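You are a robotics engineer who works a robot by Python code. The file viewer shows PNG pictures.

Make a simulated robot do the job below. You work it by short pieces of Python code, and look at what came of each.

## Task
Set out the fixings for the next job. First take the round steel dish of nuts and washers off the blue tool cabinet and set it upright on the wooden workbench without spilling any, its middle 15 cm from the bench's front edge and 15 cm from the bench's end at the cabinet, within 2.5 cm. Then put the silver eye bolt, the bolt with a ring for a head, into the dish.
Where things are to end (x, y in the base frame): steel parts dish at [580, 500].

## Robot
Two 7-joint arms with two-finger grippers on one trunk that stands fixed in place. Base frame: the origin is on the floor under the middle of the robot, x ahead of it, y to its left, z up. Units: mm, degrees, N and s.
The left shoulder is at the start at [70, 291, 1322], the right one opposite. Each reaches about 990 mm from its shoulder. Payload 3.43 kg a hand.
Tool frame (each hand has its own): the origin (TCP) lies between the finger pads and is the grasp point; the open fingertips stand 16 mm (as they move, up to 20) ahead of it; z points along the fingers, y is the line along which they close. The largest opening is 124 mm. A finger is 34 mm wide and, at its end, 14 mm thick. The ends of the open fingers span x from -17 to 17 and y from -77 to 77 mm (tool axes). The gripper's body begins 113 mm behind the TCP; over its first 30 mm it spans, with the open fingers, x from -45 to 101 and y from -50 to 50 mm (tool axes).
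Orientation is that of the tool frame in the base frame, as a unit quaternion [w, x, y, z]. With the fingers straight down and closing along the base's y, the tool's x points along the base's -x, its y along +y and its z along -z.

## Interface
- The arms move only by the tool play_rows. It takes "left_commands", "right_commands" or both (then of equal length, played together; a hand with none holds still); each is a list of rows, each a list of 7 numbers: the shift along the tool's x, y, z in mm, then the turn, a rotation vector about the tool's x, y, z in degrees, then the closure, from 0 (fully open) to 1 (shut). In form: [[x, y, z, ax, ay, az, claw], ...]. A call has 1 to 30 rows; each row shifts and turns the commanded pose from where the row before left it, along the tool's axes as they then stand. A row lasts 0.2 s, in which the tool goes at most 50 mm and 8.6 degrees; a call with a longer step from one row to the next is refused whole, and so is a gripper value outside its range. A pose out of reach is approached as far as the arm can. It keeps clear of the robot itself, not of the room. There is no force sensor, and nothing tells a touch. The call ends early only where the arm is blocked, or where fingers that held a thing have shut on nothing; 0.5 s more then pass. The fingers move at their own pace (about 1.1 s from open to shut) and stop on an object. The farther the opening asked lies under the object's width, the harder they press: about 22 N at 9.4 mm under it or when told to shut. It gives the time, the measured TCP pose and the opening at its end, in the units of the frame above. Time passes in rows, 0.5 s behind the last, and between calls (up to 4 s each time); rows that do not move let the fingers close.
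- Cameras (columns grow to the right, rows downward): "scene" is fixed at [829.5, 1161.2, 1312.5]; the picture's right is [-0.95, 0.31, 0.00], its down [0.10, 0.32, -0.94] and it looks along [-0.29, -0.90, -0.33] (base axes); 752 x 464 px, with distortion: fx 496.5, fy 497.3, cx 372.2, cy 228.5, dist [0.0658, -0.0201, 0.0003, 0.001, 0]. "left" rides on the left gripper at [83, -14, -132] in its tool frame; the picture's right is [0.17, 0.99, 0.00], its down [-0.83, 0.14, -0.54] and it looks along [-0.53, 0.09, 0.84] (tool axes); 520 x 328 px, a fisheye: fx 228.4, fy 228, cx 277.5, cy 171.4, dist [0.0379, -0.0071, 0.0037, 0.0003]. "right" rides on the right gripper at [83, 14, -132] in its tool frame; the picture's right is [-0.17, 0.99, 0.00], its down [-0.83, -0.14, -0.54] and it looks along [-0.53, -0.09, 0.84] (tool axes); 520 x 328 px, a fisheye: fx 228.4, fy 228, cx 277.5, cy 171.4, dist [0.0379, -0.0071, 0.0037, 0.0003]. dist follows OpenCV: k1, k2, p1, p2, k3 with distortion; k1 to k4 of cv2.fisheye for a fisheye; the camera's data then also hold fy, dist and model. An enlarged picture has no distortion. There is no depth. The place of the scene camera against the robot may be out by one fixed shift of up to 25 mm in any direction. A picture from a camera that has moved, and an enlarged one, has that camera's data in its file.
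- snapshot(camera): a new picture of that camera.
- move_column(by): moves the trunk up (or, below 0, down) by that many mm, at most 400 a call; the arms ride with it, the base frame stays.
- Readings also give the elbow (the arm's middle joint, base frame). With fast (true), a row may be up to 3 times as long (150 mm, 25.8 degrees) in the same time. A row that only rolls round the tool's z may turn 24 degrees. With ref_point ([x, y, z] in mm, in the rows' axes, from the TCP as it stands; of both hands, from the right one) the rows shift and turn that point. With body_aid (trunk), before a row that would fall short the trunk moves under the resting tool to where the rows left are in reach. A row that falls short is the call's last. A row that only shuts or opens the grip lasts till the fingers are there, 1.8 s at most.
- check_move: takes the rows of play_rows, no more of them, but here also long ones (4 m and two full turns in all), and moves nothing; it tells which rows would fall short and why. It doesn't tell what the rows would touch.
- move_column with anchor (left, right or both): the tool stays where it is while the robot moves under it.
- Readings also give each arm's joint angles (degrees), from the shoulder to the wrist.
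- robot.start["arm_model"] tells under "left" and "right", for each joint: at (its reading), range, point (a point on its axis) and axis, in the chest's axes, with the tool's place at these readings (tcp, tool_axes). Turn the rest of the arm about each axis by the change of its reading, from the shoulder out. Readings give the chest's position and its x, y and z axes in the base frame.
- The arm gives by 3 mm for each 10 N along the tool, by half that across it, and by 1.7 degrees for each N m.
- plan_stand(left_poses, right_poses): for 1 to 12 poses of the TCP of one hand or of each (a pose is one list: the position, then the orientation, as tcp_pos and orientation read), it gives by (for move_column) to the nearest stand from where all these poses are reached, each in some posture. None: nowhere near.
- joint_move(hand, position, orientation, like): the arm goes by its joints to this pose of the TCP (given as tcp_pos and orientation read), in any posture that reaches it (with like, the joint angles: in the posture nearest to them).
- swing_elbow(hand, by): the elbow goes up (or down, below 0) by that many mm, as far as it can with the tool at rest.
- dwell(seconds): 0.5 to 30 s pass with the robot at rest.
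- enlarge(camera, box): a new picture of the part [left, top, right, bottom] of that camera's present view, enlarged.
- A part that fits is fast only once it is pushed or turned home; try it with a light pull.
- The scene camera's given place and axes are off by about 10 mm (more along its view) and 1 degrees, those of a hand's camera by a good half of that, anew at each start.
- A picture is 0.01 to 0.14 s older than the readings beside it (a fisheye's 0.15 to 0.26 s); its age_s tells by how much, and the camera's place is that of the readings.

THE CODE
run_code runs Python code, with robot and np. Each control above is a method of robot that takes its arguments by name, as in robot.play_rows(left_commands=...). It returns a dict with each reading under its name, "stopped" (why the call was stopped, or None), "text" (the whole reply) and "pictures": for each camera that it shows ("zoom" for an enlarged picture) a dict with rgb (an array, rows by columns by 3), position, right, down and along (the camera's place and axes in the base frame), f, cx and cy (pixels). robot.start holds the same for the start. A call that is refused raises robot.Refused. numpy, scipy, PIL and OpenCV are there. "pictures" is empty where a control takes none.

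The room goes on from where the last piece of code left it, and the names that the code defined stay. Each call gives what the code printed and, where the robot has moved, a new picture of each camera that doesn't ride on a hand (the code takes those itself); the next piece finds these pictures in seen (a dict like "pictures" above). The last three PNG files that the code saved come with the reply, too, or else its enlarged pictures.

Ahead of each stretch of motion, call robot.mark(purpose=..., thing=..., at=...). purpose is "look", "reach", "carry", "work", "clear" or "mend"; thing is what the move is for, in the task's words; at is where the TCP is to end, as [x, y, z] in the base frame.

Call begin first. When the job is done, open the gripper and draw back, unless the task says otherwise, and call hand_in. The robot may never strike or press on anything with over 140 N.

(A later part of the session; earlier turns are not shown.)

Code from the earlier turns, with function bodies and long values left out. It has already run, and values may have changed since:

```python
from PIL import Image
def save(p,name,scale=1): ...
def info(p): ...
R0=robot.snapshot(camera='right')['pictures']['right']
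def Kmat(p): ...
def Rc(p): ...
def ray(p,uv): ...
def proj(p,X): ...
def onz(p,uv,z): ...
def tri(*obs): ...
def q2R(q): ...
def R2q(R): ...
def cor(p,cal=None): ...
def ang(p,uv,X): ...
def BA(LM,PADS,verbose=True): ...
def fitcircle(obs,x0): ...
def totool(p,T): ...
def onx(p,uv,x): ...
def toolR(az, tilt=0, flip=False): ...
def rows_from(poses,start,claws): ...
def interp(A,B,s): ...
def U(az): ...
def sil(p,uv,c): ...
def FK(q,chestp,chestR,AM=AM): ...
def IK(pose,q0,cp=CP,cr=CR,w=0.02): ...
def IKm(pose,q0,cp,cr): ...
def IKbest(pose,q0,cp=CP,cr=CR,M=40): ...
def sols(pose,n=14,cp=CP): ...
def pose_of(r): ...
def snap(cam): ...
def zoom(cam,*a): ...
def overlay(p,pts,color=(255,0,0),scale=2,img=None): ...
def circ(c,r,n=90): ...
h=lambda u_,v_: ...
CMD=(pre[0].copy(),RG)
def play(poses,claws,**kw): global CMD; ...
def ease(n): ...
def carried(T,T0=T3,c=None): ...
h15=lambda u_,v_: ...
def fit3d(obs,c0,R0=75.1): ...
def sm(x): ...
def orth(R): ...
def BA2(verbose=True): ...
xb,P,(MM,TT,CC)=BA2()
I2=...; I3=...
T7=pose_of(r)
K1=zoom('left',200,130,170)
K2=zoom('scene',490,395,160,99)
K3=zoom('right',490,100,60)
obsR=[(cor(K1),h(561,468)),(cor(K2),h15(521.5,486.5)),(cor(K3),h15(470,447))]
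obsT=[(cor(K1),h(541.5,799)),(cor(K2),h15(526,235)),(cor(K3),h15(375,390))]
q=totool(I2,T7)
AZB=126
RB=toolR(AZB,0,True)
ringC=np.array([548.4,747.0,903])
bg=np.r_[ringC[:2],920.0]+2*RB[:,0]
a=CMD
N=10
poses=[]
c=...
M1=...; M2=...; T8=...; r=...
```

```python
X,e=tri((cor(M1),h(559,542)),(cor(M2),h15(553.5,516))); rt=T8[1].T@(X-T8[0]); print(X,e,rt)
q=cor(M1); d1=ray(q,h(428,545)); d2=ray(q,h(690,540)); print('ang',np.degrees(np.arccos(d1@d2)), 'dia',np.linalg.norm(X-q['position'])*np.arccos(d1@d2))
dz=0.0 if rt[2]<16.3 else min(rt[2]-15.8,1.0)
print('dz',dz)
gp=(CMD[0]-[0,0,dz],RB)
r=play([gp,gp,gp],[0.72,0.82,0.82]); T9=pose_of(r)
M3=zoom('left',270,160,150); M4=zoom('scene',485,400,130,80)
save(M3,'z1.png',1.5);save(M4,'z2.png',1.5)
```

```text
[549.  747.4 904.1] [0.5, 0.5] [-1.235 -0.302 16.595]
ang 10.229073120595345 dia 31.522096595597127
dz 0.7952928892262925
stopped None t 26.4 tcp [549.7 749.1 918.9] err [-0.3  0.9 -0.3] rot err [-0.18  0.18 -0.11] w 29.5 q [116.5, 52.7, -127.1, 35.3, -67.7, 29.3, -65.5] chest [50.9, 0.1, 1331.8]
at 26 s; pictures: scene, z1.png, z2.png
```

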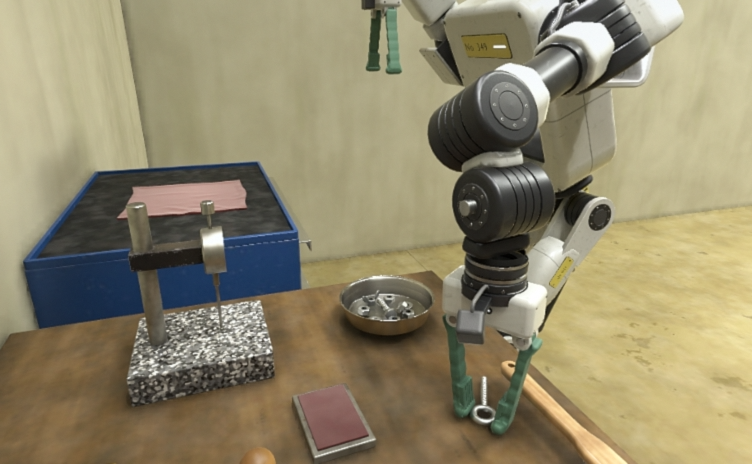

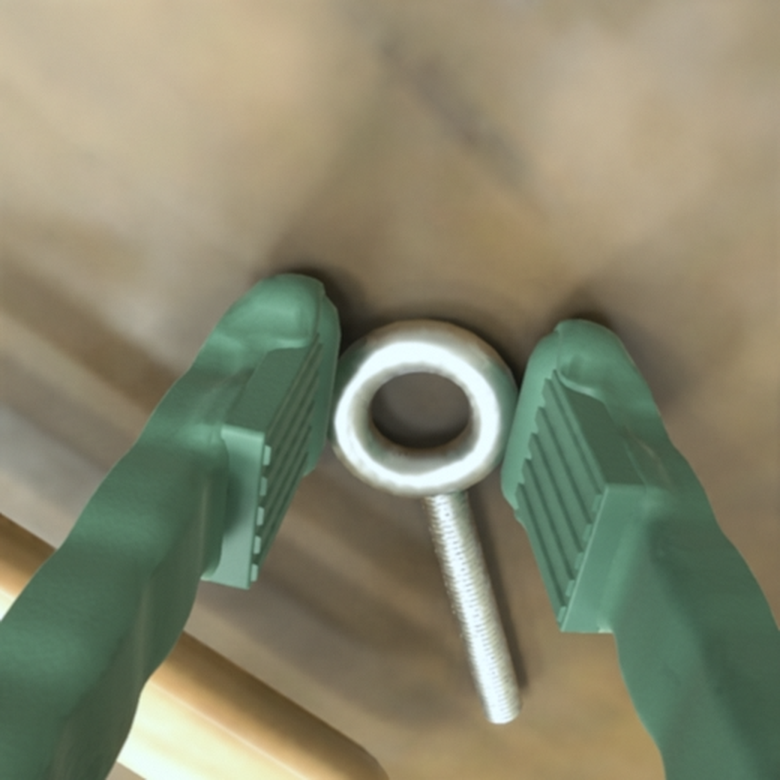

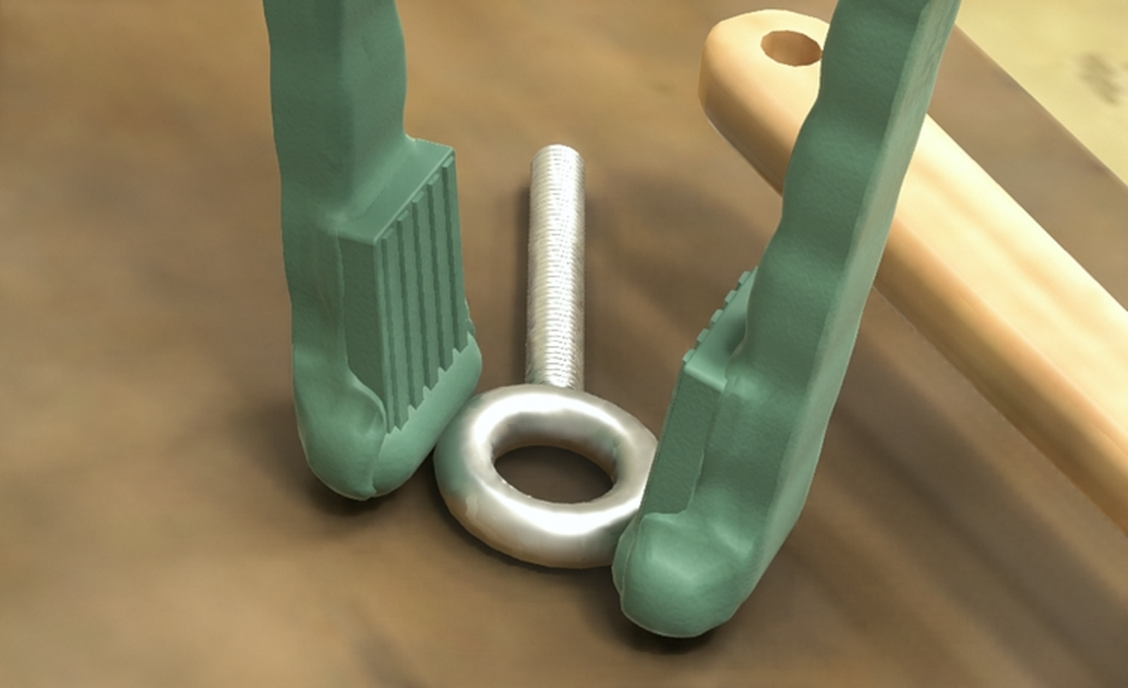

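```python
robot.mark(purpose='carry',thing='silver eye bolt',at=[600.,522.,938.])
a=CMD[0].copy(); poses=[(a+[8*s*s,-4*s*s,60*s],RB) for s in ease(6)]
r=play(poses,[0.82]*6); T10=pose_of(r)
N1=zoom('left',270,160,150); N2=zoom('scene',485,370,180,111); N0=snap('left')
save(N1,'z1.png',1.5);save(N2,'z2.png',1.5)
uv=proj(cor(R0),[580,500,925]); N3=zoom('right',uv[0],uv[1],70); save(N3,'z3.png',2)
```

```text
stopped stopped in row 3 (left hand): the held thing left the tool; the commanded pose is now the measured one t 27.5 tcp [552.7 747.2 939.3] err [ -5.3   3.  -39.9] rot err [-0.18  0.18 -0.11] w 21.8 q [119.3, 53.2, -127.2, 36.5, -70.1, 28.4, -66.2] chest [51.1, 0.3, 1331.8]
at 27 s; pictures: scene, z1.png, z2.png, z3.png
```

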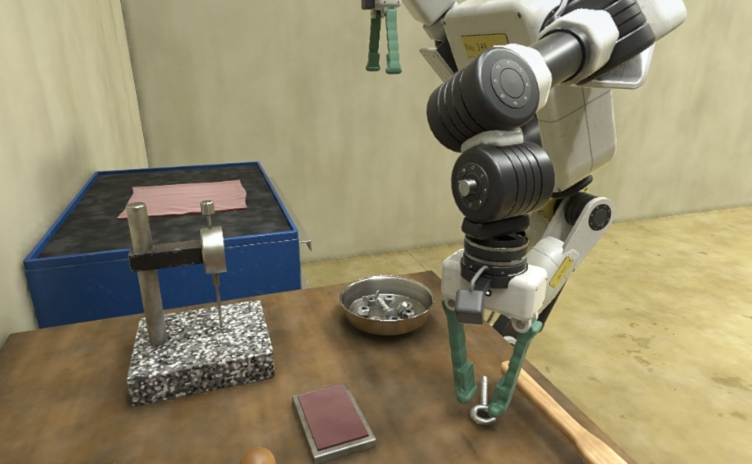

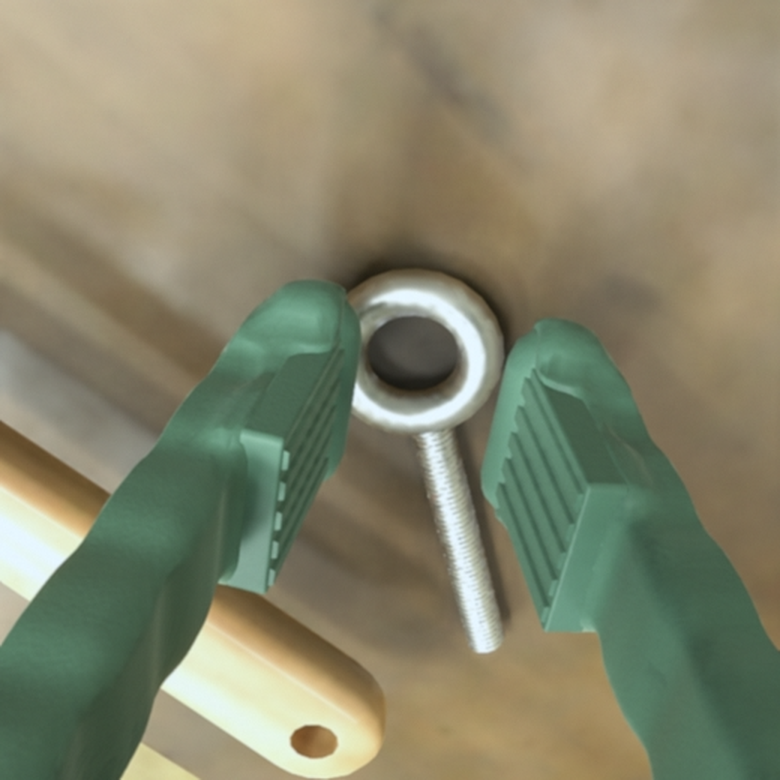

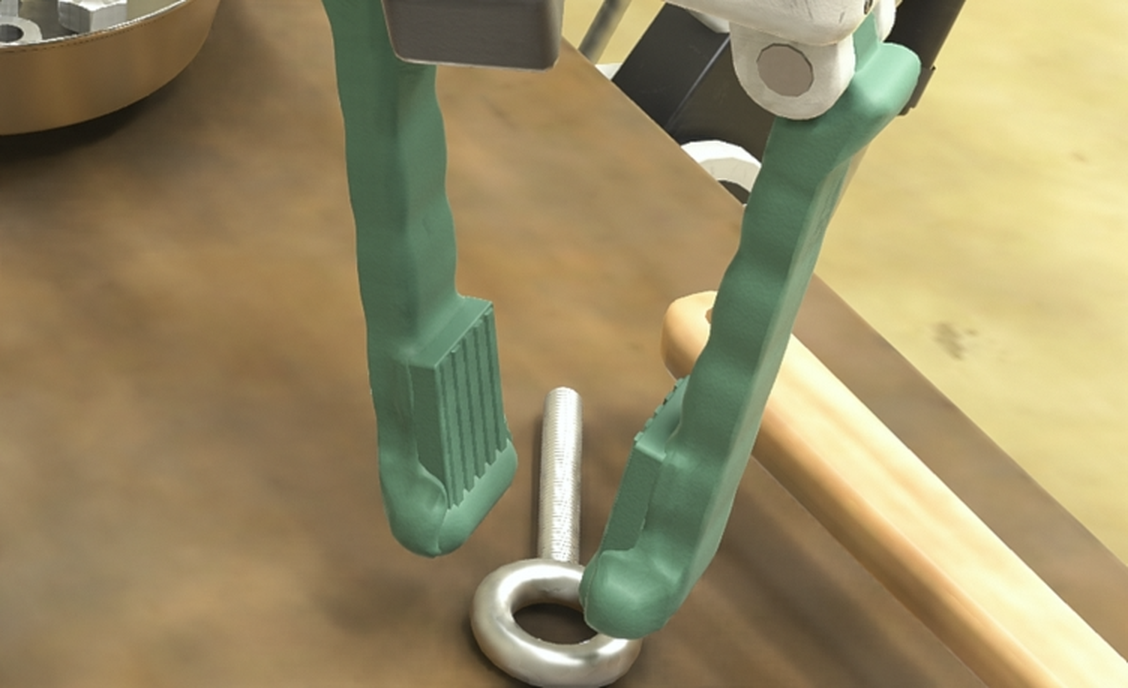

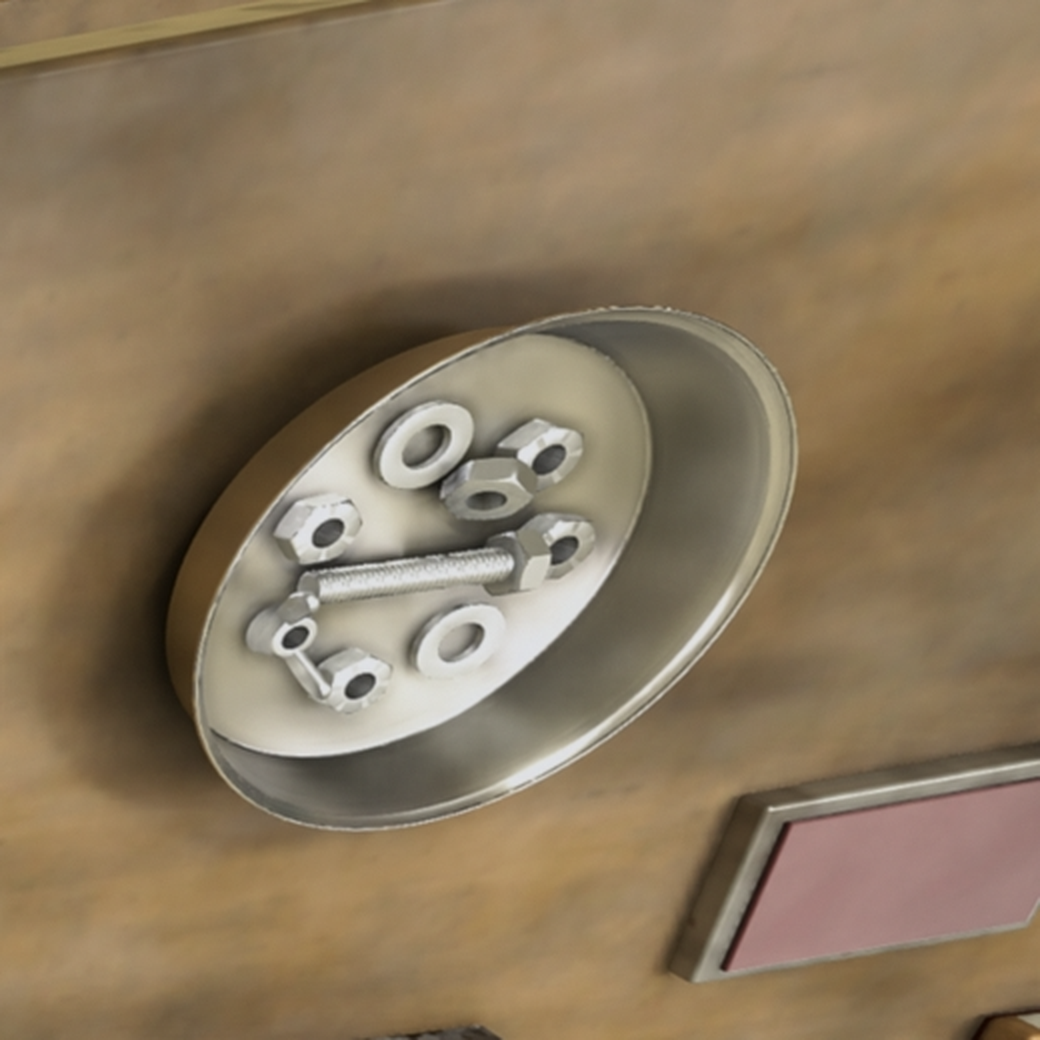

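```python
CMD=(T10[0].copy(),T10[1])
print(r['text'])
# pad rear corner model as function of the opening
def fingerpt(pt,w):  # pt=(y,z) in the open state
    piv=np.array([37.9,-103.85]); b=np.array([69.3,8.6])-piv; L=np.linalg.norm(b)
    a=np.arctan2(b[0],b[1])-np.arcsin((w/2+7.2-piv[0])/L)
    v=np.array(pt)-piv; return piv+np.array([v[0]*np.cos(a)-v[1]*np.sin(a),v[0]*np.sin(a)+v[1]*np.cos(a)])
for w in (42.3,29.5,24.9,21.8,16.1,8): print(w,fingerpt((55.57,-21.47),w),fingerpt((69.3,8.6),w))
def fitT(p,pts,T,w):
    y,z=fingerpt((55.57,-21.47),w)
    out=[]
    for uv,sx,sy in pts:
        X=T[0]+T[1]@np.array([sx*12.3,sy*y,z]); q=cor(p); d=ray(q,h15(*uv)); o=q['position']; t=np.dot(X[:2]-o[:2],d[:2])/np.dot(d[:2],d[:2]); out.append((o+t*d-X).round(1))
    return out
Tn=(np.array([550,748.2,920.]),RB)
print(fitT(M2,[((341,268),1,1),((420,177),-1,1),((717,418),1,-1)],Tn,42.3))
print(fitT(M4,[((374,241),1,1),((454,149),-1,1),((683,363),1,-1)],Tn,29.5))
Tn2=(np.array([552.7,747.0,939.3]),RB)
print(fitT(N2,[((435,367),1,1),((492,301),-1,1),((636,447),1,-1)],Tn2,21.8))
O1=zoom('scene',480,405,66,41); O2=zoom('left',268,150,70); 
uv=proj(cor(R0),[550,747,915]); O3=zoom('right',uv[0],uv[1],36)
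save(O1,'z1.png',1.5);save(O2,'z2.png',2);save(O3,'z3.png',2)
```

```text
clock: 27.5
left_tcp_pos: [552.7, 747.2, 939.3]
left_orientation: [0.001, 0.951, 0.31, 0.002]
left_width: 21.8
left_joint angles: [119.3, 53.2, -127.2, 36.5, -70.1, 28.4, -66.2]
left_elbow: [320.8, 583.2, 1320.6]
right_tcp_pos: [430.4, 58.8, 1269.9]
right_orientation: [0.0, 0.0, 1.0, 0.0]
right_width: 124.3
right_joint angles: [161.8, -5.5, -99.3, 89.7, -75.2, 46.4, -172.4]
right_elbow: [334.6, -225.3, 1597.6]
left joints allow a turn about the tool's z of: [120.0, -260.0]
trunk travel left (down, up): [-477.0, 114.0]
chest position: [51.1, 0.3, 1331.8]
chest axes: [[0.905, 0.0, -0.4253], [0.0, 1.0, 0.0], [0.4253, 0.0, 0.905]]
stopped in row 3 (left hand): the held thing left the tool; the commanded pose is now the measured one
42.3 [ 25.901 -20.455] [28.35 12.51]
29.5 [ 21.322 -21.243] [21.95  11.807]
24.9 [ 19.681 -21.59 ] [19.65  11.467]
21.8 [ 18.575 -21.842] [18.1   11.211]
16.1 [ 16.546 -22.347] [15.25  10.684]
8 [ 13.667 -23.156] [11.2    9.808]
[array([ 1.4, -0.8,  0.5]), array([ 1.6, -1. ,  0.1]), array([ 1. , -0.7,  0.5])]
[array([ 1.3, -0.8, -0.8]), array([ 1.3, -0.8, -1.1]), array([ 1. , -0.7, -0.6])]
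[array([ 0.8, -0.4,  0. ]), array([ 0.9, -0.6,  0.1]), array([-0.3,  0.2, -0.8])]
at 27 s; pictures: z1.png, z2.png, z3.png
```

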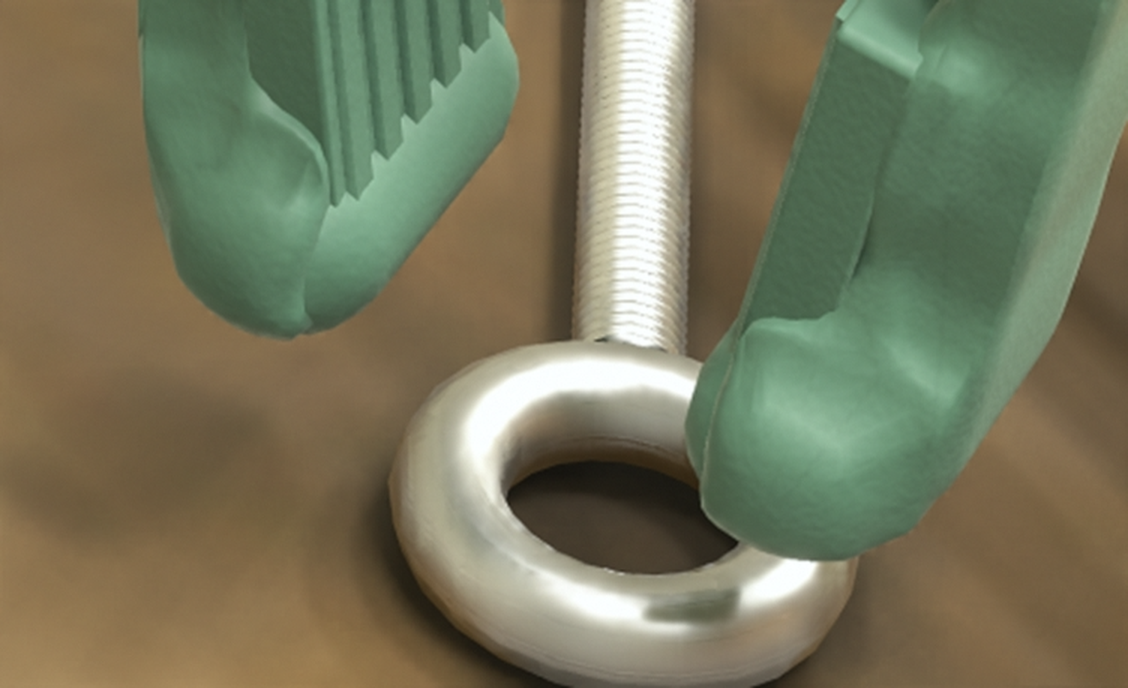

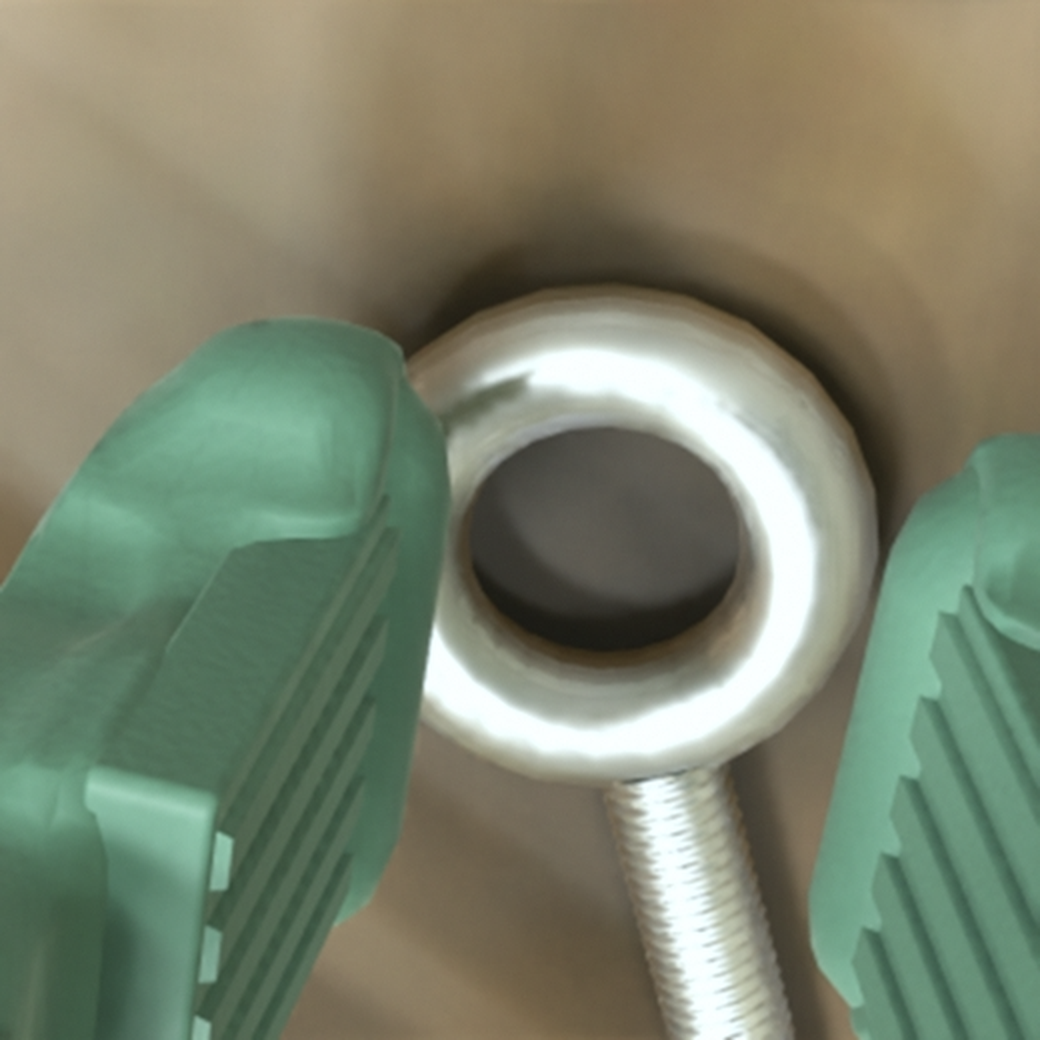

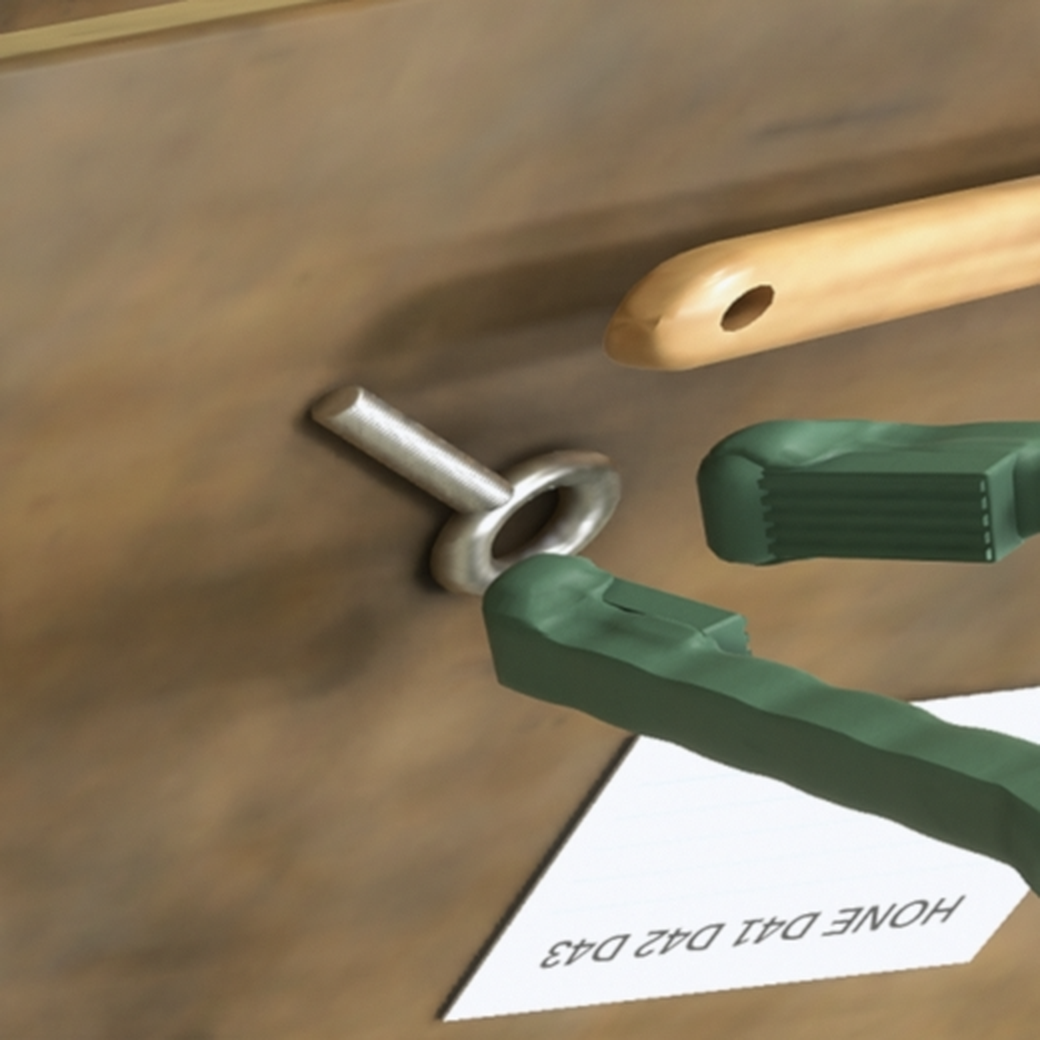

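```python
def local_cam(p,T,w,pts):
    # camera in tool frame, shifted across its view so that pad corners fit
    if p['cam']=='left':
        q=dict(p); q['position']=MM['left'][0].copy(); q['right'],q['down'],q['along']=MM['left'][1].T
    else: q=totool(p,T)
    y,z=fingerpt((55.57,-21.47),w); es=[]
    for uv,sx,sy in pts:
        X=np.array([sx*12.3,sy*y,z]); d=ray(q,uv); v=X-q['position']; es.append(v-d*(v@d))
    q['position']=q['position']+np.mean(es,0); print(p['cam'],np.round(es,1).tolist())
    return q
qM3=local_cam(M3,T9,29.5,[(h15(264,432),1,-1),(h15(249,588),-1,-1),(h15(605,485),1,1),(h15(561,631),-1,1)])
qM4=local_cam(M4,T9,29.5,[(h15(374,241),1,1),(h15(454,149),-1,1),(h15(683,363),1,-1)])
print('ring at grasp',tri((qM3,h15(421.5,409)),(qM4,h15(555.5,475))),'tip',tri((qM3,h15(503,716)),(qM4,h15(557,162))))
qN1=local_cam(N1,T10,21.8,[(h15(281,438),1,-1),(h15(265,594),-1,-1),(h15(588,484),1,1),(h15(545,630),-1,1)])
qN2=local_cam(N2,T10,21.8,[(h15(435,367),1,1),(h15(492,301),-1,1),(h15(636,445),1,-1)])
qO3=local_cam(O3,T10,21.8,[(h(987,472),-1,-1),(h(994,562),1,-1)])
def same(q,p): 
    z=dict(p); z.update({k_:q[k_] for k_ in('position','right','down','along')}); return z
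qO1=same(qN2,O1); qO2=same(qN1,O2)
ob=[(qO2,h(606,537)),(qO1,h15(625,517)),(qO3,h(526,523))]
print('ring now',tri(*ob),tri(*ob[:2]),tri(*ob[1:]))
print('tip now',tri((qN1,h15(486,646)),(qN2,h15(563,401)),(qO3,h(336,406))))
# finger profile: silhouettes of the bulb give support lines in the y-z plane
def supp(q,uv,name):
    d=ray(q,uv); o=q['position']; n=np.array([d[2],-d[1]]); n/=np.linalg.norm(n); c=n@o[1:]
    print(name,'normal',n.round(2),'offset',round(c,2),'model +y',round(n@fingerpt((69.3,8.6),21.8),2),'model -y',round(n@(fingerpt((69.3,8.6),21.8)*[-1,1]),2))
supp(qO1,h15(440,214),'+y finger under-inner'); supp(qO3,h(703,520),'-y finger bottom');supp(qO3,h(491,645),'+y finger bottom'); supp(qO2,h(422,690),'-y inner');supp(qO2,h(848,740),'+y inner')
```

```text
left [[-0.5, 0.2, -0.3], [-0.2, -0.0, -0.2], [-0.1, 0.1, -0.1], [-0.1, -0.2, -0.0]]
scene [[-0.6, -2.2, 0.4], [-0.7, -2.2, 0.2], [-0.3, -2.2, 0.6]]
ring at grasp (array([-3.8, -0. , 17.3]), [0.3, 0.3]) tip (array([-71.2,  28.3,  19.2]), [0.5, 0.5])
left [[-0.4, 0.8, -0.2], [-0.1, 0.5, -0.1], [-0.3, -0.4, -0.1], [-0.3, -0.6, -0.1]]
scene [[-0.4, -1.0, 0.0], [-0.4, -1.2, 0.1], [-0.1, 0.1, -0.2]]
right [[0.9, -0.2, -1.3], [0.8, -0.3, -1.3]]
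ring now (array([-3.7, -1.6, 36.2]), [0.1, 0.7, 0.6]) (array([-3.9, -1.8, 36.2]), [0.4, 0.4]) (array([-3.7, -1.7, 36.2]), [0.6, 0.6])
tip now (array([-67.3,  24.8,  35.2]), [0.9, 0.7, 1.2])
+y finger under-inner normal [ 0.9  -0.44] offset 3.96 model +y 11.39 model -y -21.18
-y finger bottom normal [0.74 0.67] offset 2.19 model +y 20.93 model -y -5.82
+y finger bottom normal [0.77 0.64] offset 30.18 model +y 21.08 model -y -6.73
-y inner normal [ 1.   -0.01] offset -11.14 model +y 17.94 model -y -18.26
+y inner normal [ 0.99 -0.16] offset 9.06 model +y 16.02 model -y -19.69
at 27 s; pictures: none, as the robot has not moved
```

```python
bg=np.array([549.6,746.9,916.0])
robot.mark(purpose='mend',thing='silver eye bolt',at=[float(v) for v in bg])
a=CMD; poses=[]
for s,sz in zip((0.3,0.75,1,1,1,1),(0.03,0.15,0.42,0.72,0.92,1)):
    p,R=interp(a,(bg,RB),s); p[2]=a[0][2]+(bg[2]-a[0][2])*sz; poses.append((p,R))
r=play(poses+[(bg,RB)]*2,[0.68]*7+[0.79]); T11=pose_of(r)
Q1=zoom('left',270,160,150); Q2=zoom('scene',485,400,130,80); uv=proj(cor(R0),[550,747,915]); Q3=zoom('right',uv[0],uv[1],36)
save(Q1,'z1.png',1.5);save(Q2,'z2.png',1.5);save(Q3,'z3.png',2)
```

```text
stopped None t 29.5 tcp [548.  745.6 918.7] err [-1.6 -1.3  2.7] rot err [ 0.04 -0.11 -0.36] w 30.4 q [116.6, 53.4, -126.0, 36.8, -68.1, 27.9, -65.1] chest [52.1, -0.1, 1331.3]
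at 30 s; pictures: scene, z1.png, z2.png, z3.png
```

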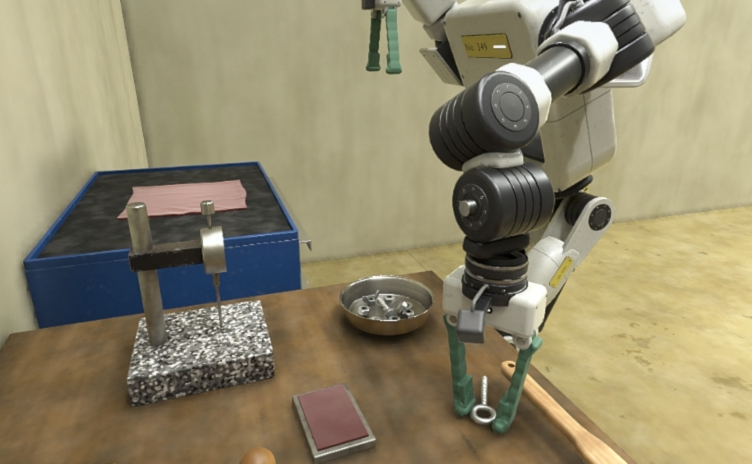

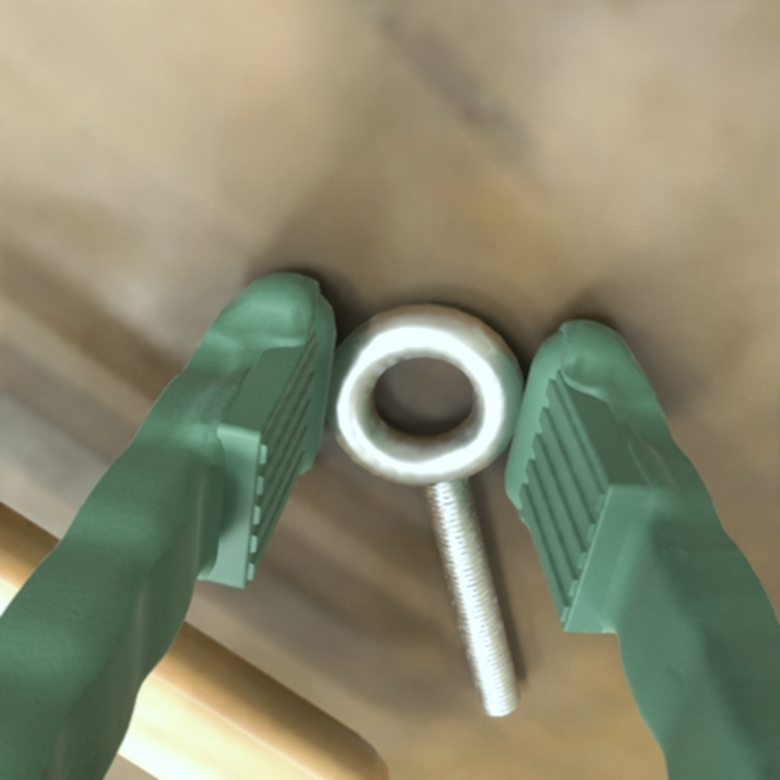

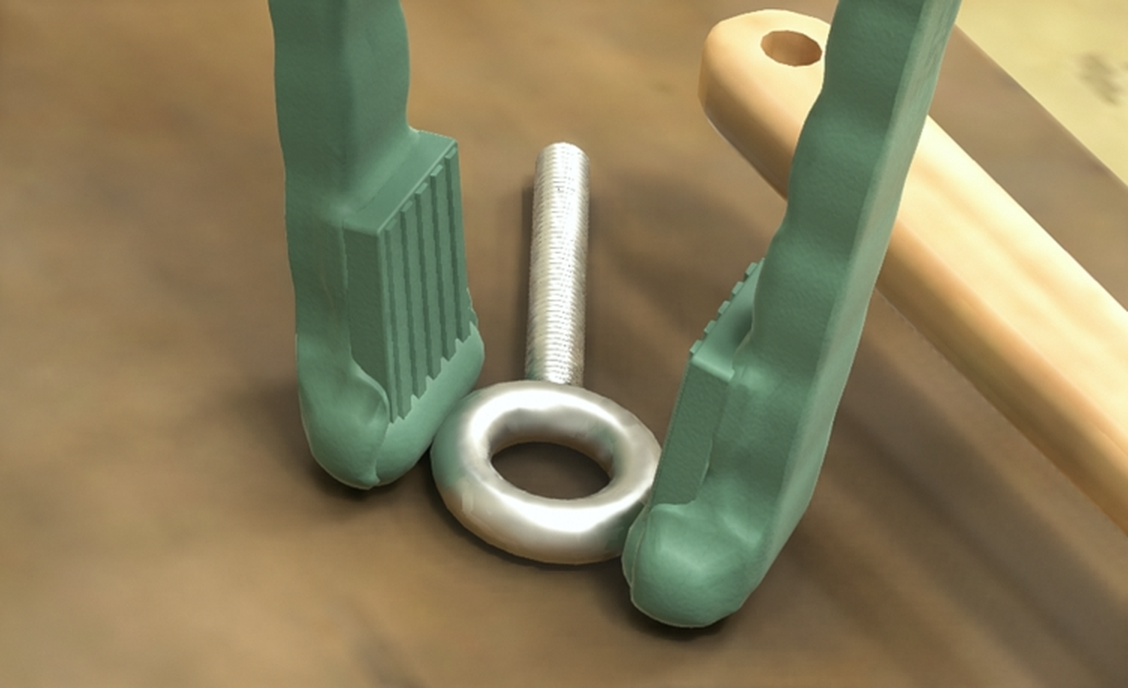

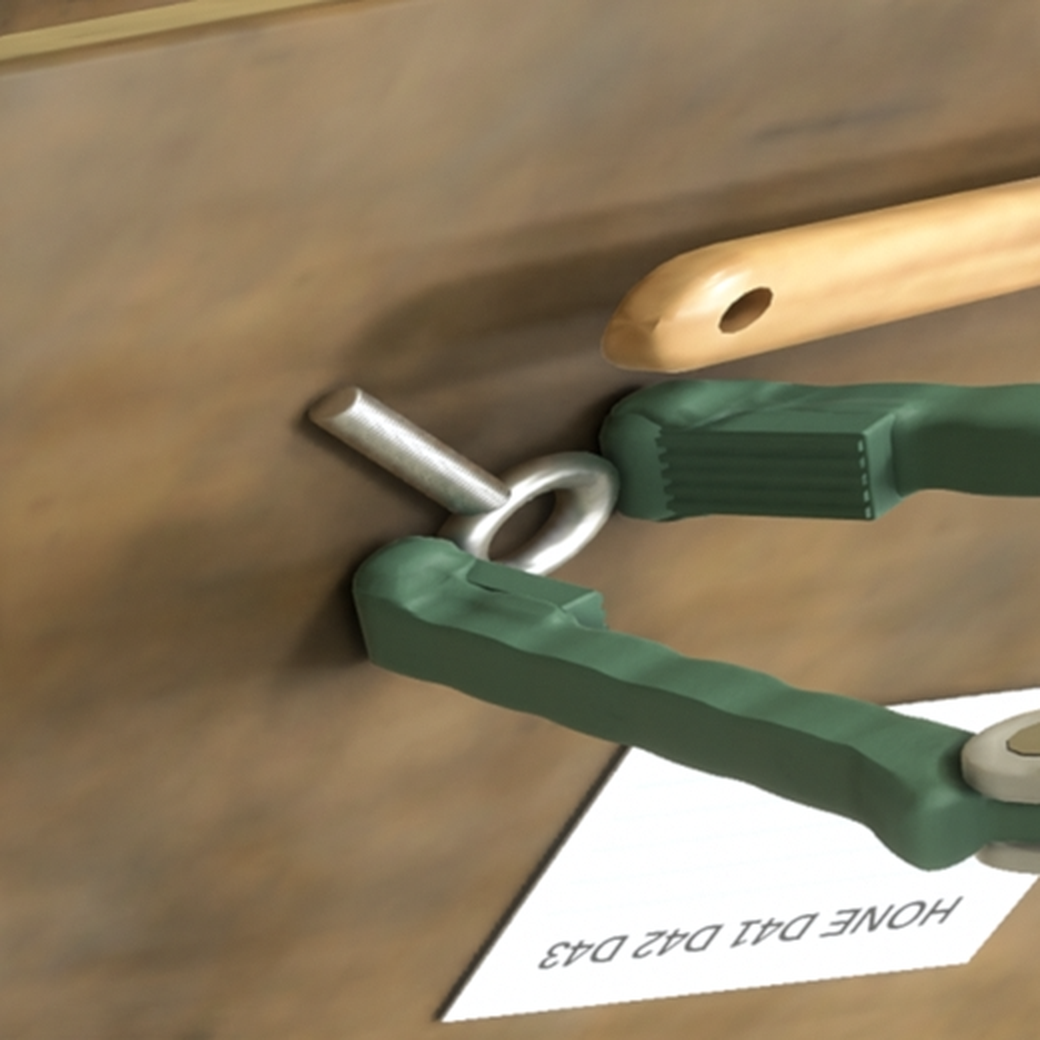

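```python
qQ1=local_cam(Q1,T11,30.4,[(h15(260,431),1,-1),(h15(245,588),-1,-1),(h15(609,486),1,1),(h15(565,631),-1,1)])
qQ2=local_cam(Q2,T11,30.4,[(h15(379,232),1,1),(h15(457,141),-1,1),(h15(689,356),1,-1)])
qQ3=local_cam(Q3,T11,30.4,[(h(863,430),-1,-1),(h(872,520),1,-1)])
ob=[(qQ1,h15(425,395)),(qQ2,h15(552,471)),(qQ3,h(522,525))]
print('ring now',tri(*ob),tri(*ob[:2]),tri(*ob[1:]))
print('tip now',tri((qQ1,h15(501,709)),(qQ2,h15(563,160)),(qQ3,h(333,407))))
print(fitT(Q2,[((379,232),1,1),((457,141),-1,1),((689,356),1,-1)],(np.array([548,745.6,918.7]),RB),30.4))
print(fitT(M4,[((374,241),1,1),((454,149),-1,1),((683,363),1,-1)],(np.array([549.7,749.1,918.9]),RB),29.5))
for p,T in ((M1,T8),(M3,T9),(N1,T10),(O2,T10),(Q1,T11)):
    print(T[0], (p['position']-T[1]@np.array([83,-13.5,-133])).round(1))
R1=zoom('scene',462,410,40,25); R2=zoom('scene',499,425,40,25)
Image.fromarray(np.vstack([R1['rgb'],R2['rgb']])).save('z1.png')
```

```text
left [[-0.5, 0.4, -0.3], [-0.1, 0.2, -0.1], [-0.1, -0.1, -0.0], [-0.1, -0.4, 0.0]]
scene [[-0.5, -0.9, -0.2], [-0.7, -0.8, -0.5], [-0.6, -1.0, -0.3]]
right [[1.5, -0.6, -2.3], [1.0, -1.0, -2.1]]
ring now (array([ 0.1,  0. , 15.6]), [0.1, 0.4, 0.3]) (array([-0.2, -0. , 15.9]), [0.2, 0.2]) (array([ 0.1, -0. , 15.6]), [0.4, 0.4])
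tip now (array([-64. ,  26.1,  14.8]), [0.9, 0.7, 1.1])
[array([ 0.9, -0.5, -0.5]), array([ 1. , -0.6, -0.8]), array([ 0.9, -0.6, -0.4])]
[array([ 1.9, -1.1,  0.7]), array([ 1.9, -1.2,  0.4]), array([ 1.7, -1.2,  1. ])]
[550.1 747.9 920.7] [551.9 748.3 921.5]
[549.7 749.1 918.9] [550.9 748.3 920.3]
[552.7 747.2 939.3] [552.1 747.5 941.3]
[552.7 747.2 939.3] [552.1 747.5 941.3]
[548.  745.6 918.7] [548.4 744.1 919.5]
at 30 s; pictures: z1.png
```

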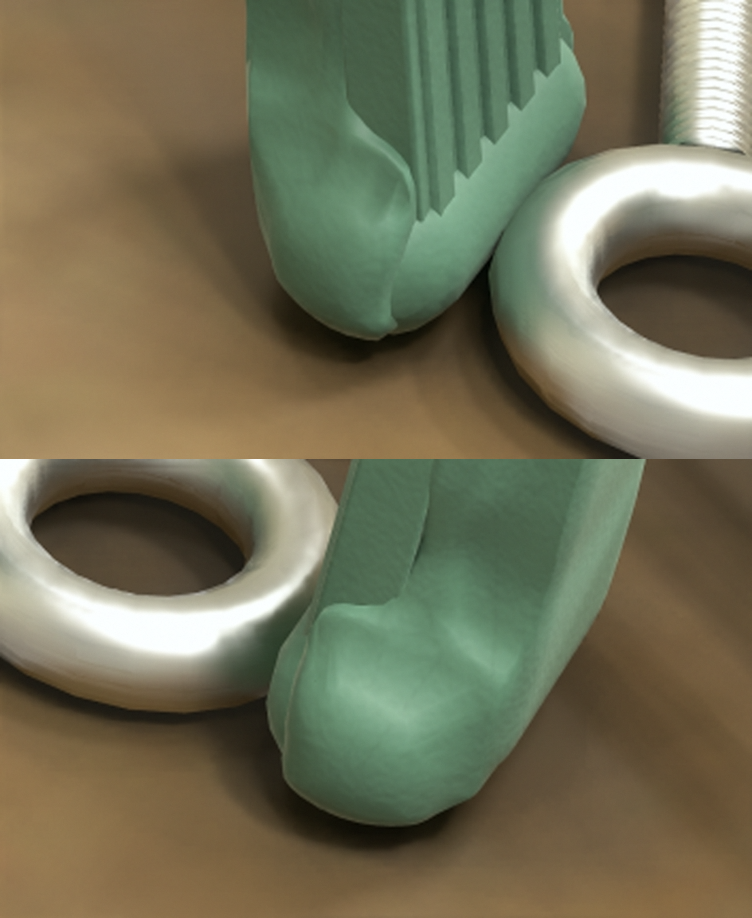

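```python
robot.mark(purpose='carry',thing='silver eye bolt',at=[600.,522.,938.])
a=CMD[0].copy()
poses=[(a+d,RB) for d in ([4,-1,2],[13,-3,3],[23,-6,4.5],[29,-9,10],[32,-12,22],[33,-14,35],[33,-15,42])]
r=play(poses,[0.79]*7); T12=pose_of(r)
if r['stopped']: CMD=(T12[0].copy(),T12[1])
U1=zoom('left',270,160,150); U2=zoom('scene',460,380,150,93); uv=proj(cor(R0),[575,725,930]); U3=zoom('right',uv[0],uv[1],50)
save(U1,'z1.png',1.5);save(U2,'z2.png',1.5);save(U3,'z3.png',1.5)
```

```text
stopped stopped in row 6 (left hand): the held thing left the tool; the commanded pose is now the measured one t 30.9 tcp [580.1 734.  939.1] err [ -2.5   2.1 -18.9] rot err [-0.11 -0.04 -0.36] w 25.5 q [115.6, 44.5, -134.4, 24.6, -68.4, 39.5, -66.0] chest [51.5, -0.2, 1331.5]
at 31 s; pictures: scene, z1.png, z2.png, z3.png
```

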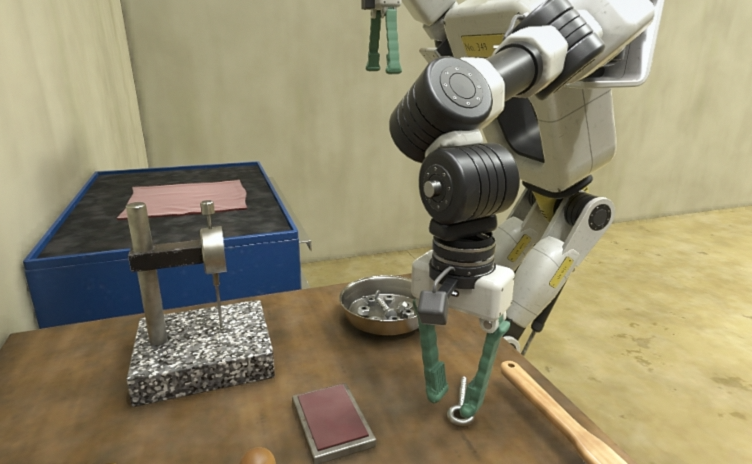

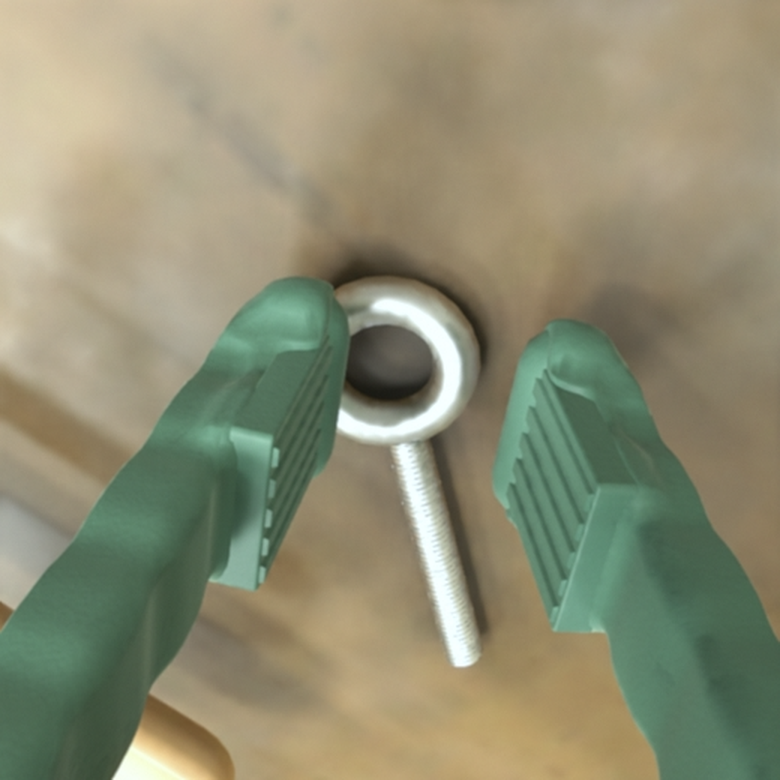

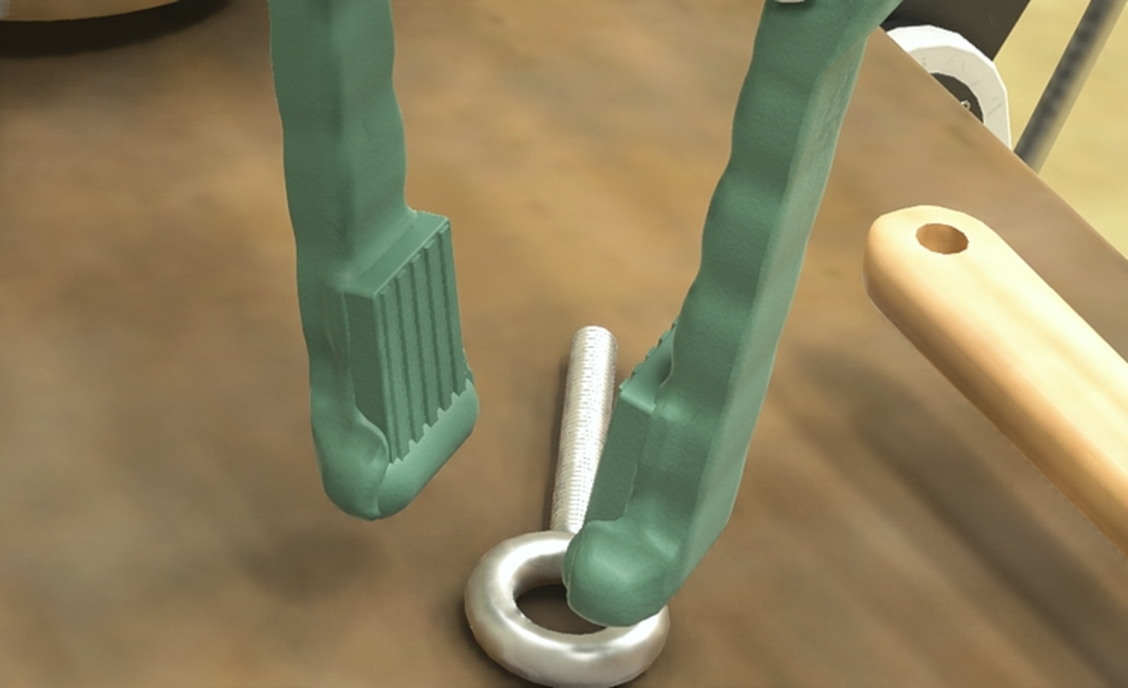

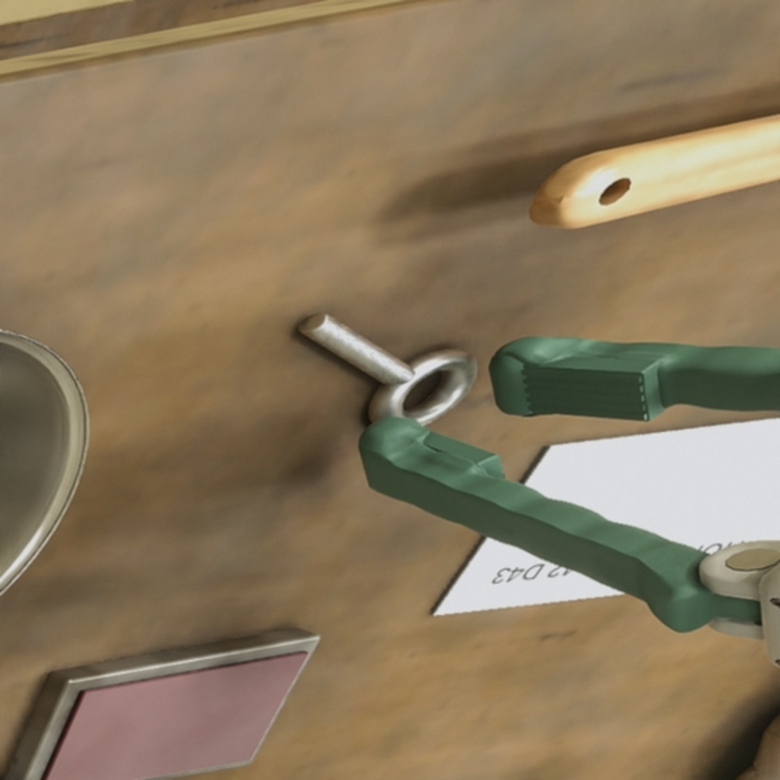

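```python
qU1=local_cam(U1,T12,25.5,[(h15(272,435),1,-1),(h15(256,591),-1,-1),(h15(597,485),1,1),(h15(554,631),-1,1)])
qU2=local_cam(U2,T12,25.5,[(h15(373,295),1,1),(h15(449,218),-1,1),(h15(620,391),1,-1)])
qU3=local_cam(U3,T12,25.5,[(h15(642,372),-1,-1),(h15(648,421),1,-1)])
rc,e1=tri((qU1,h15(390,362)),(qU2,h15(567,609)),(qU3,h15(423,390))); tc,e2=tri((qU1,h15(466,660)),(qU2,h15(596,342)),(qU3,h15(313,324)))
print(rc,e1,tc,e2)
rw=T12[0]+T12[1]@rc; tw=T12[0]+T12[1]@tc; ax=(rw-tw); print(rw,tw,np.linalg.norm(ax)); azb=np.degrees(np.arctan2(ax[1],ax[0])); print(azb)
RS=toolR(azb+90,0,True); sg=np.r_[(rw-35*U(azb))[:2],913.5]; print(sg)
print('finger outer corners',[(sg+RS@np.array([x,y,z])).round(1) for x,y,z in ((-12,-33,-22),(12,-33,-22),(-17,-25,10))])
print(robot.check_move(left_commands=rows_from([(sg+[0,0,25],RS),(sg,RS),(sg+[0,0,60],RS),(np.array([580,500,975]),RS),(np.array([580,500,935]),RS)],CMD,[0.8]*5))['text'])
```

```text
left [[-0.4, 0.6, -0.2], [-0.1, 0.4, -0.1], [-0.2, -0.3, -0.0], [-0.2, -0.6, 0.0]]
scene [[-2.1, -1.6, -1.6], [-2.0, -1.4, -1.7], [-1.6, -0.7, -1.6]]
right [[4.2, -0.1, -5.4], [4.2, -0.1, -5.6]]
[-2.  -6.9 31.5] [2.1, 2.4, 1.1] [-65.4  18.7  30.4] [2.6, 3.1, 1.6]
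[574.418 738.311 907.588] [538.541 680.108 908.776] 68.38223453500187
58.349213984444106
[556.052 708.517 913.5  ]
finger outer corners [array([521.7, 715.6, 935.5]), array([534.3, 736. , 935.5]), array([525.9, 707.2, 903.5])]
every row is in reach
at 31 s; pictures: scene
```

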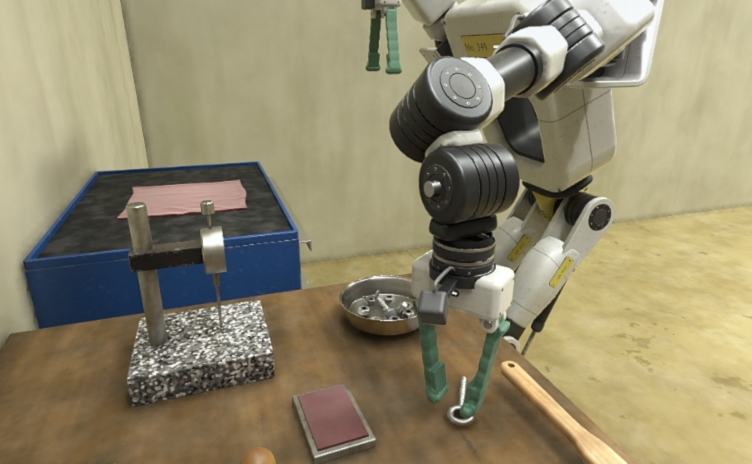

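```python
ref=T11[0]+T11[1]@np.array([0.1,0,15.6]); ref2=T10[0]+T10[1]@np.array([-3.7,-1.6,36.2])
print(ref,ref2,'scene',onz(cor(Q2),h15(552,471),903),'right',onz(cor(Q3),h(522,525),903))
print('scene',onz(cor(U2),[h15(567,609),h15(596,342)],903),'right',onz(cor(U3),[h15(423,390),h15(313,324)],903))
V1=zoom('left',270,160,150); V2=zoom('scene',460,395,150,93)
print(V1['position']-T12[1]@np.array([83,-13.5,-134]), U1['position']-T12[1]@np.array([83,-13.5,-134]))
save(V1,'z1.png',1.5);save(V2,'z2.png',1.5)
```

```text
[548.051 745.65  903.1  ] [548.928 746.288 903.084] scene [548.885 745.645 903.   ] right [547.006 741.292 903.   ]
scene [[574.854 738.556 903.   ]
 [538.238 679.825 903.   ]] right [[571.883 735.474 903.   ]
 [536.942 677.719 903.   ]]
[582.249 734.164 937.678] [582.249 734.164 937.678]
at 31 s; pictures: z1.png, z2.png
```

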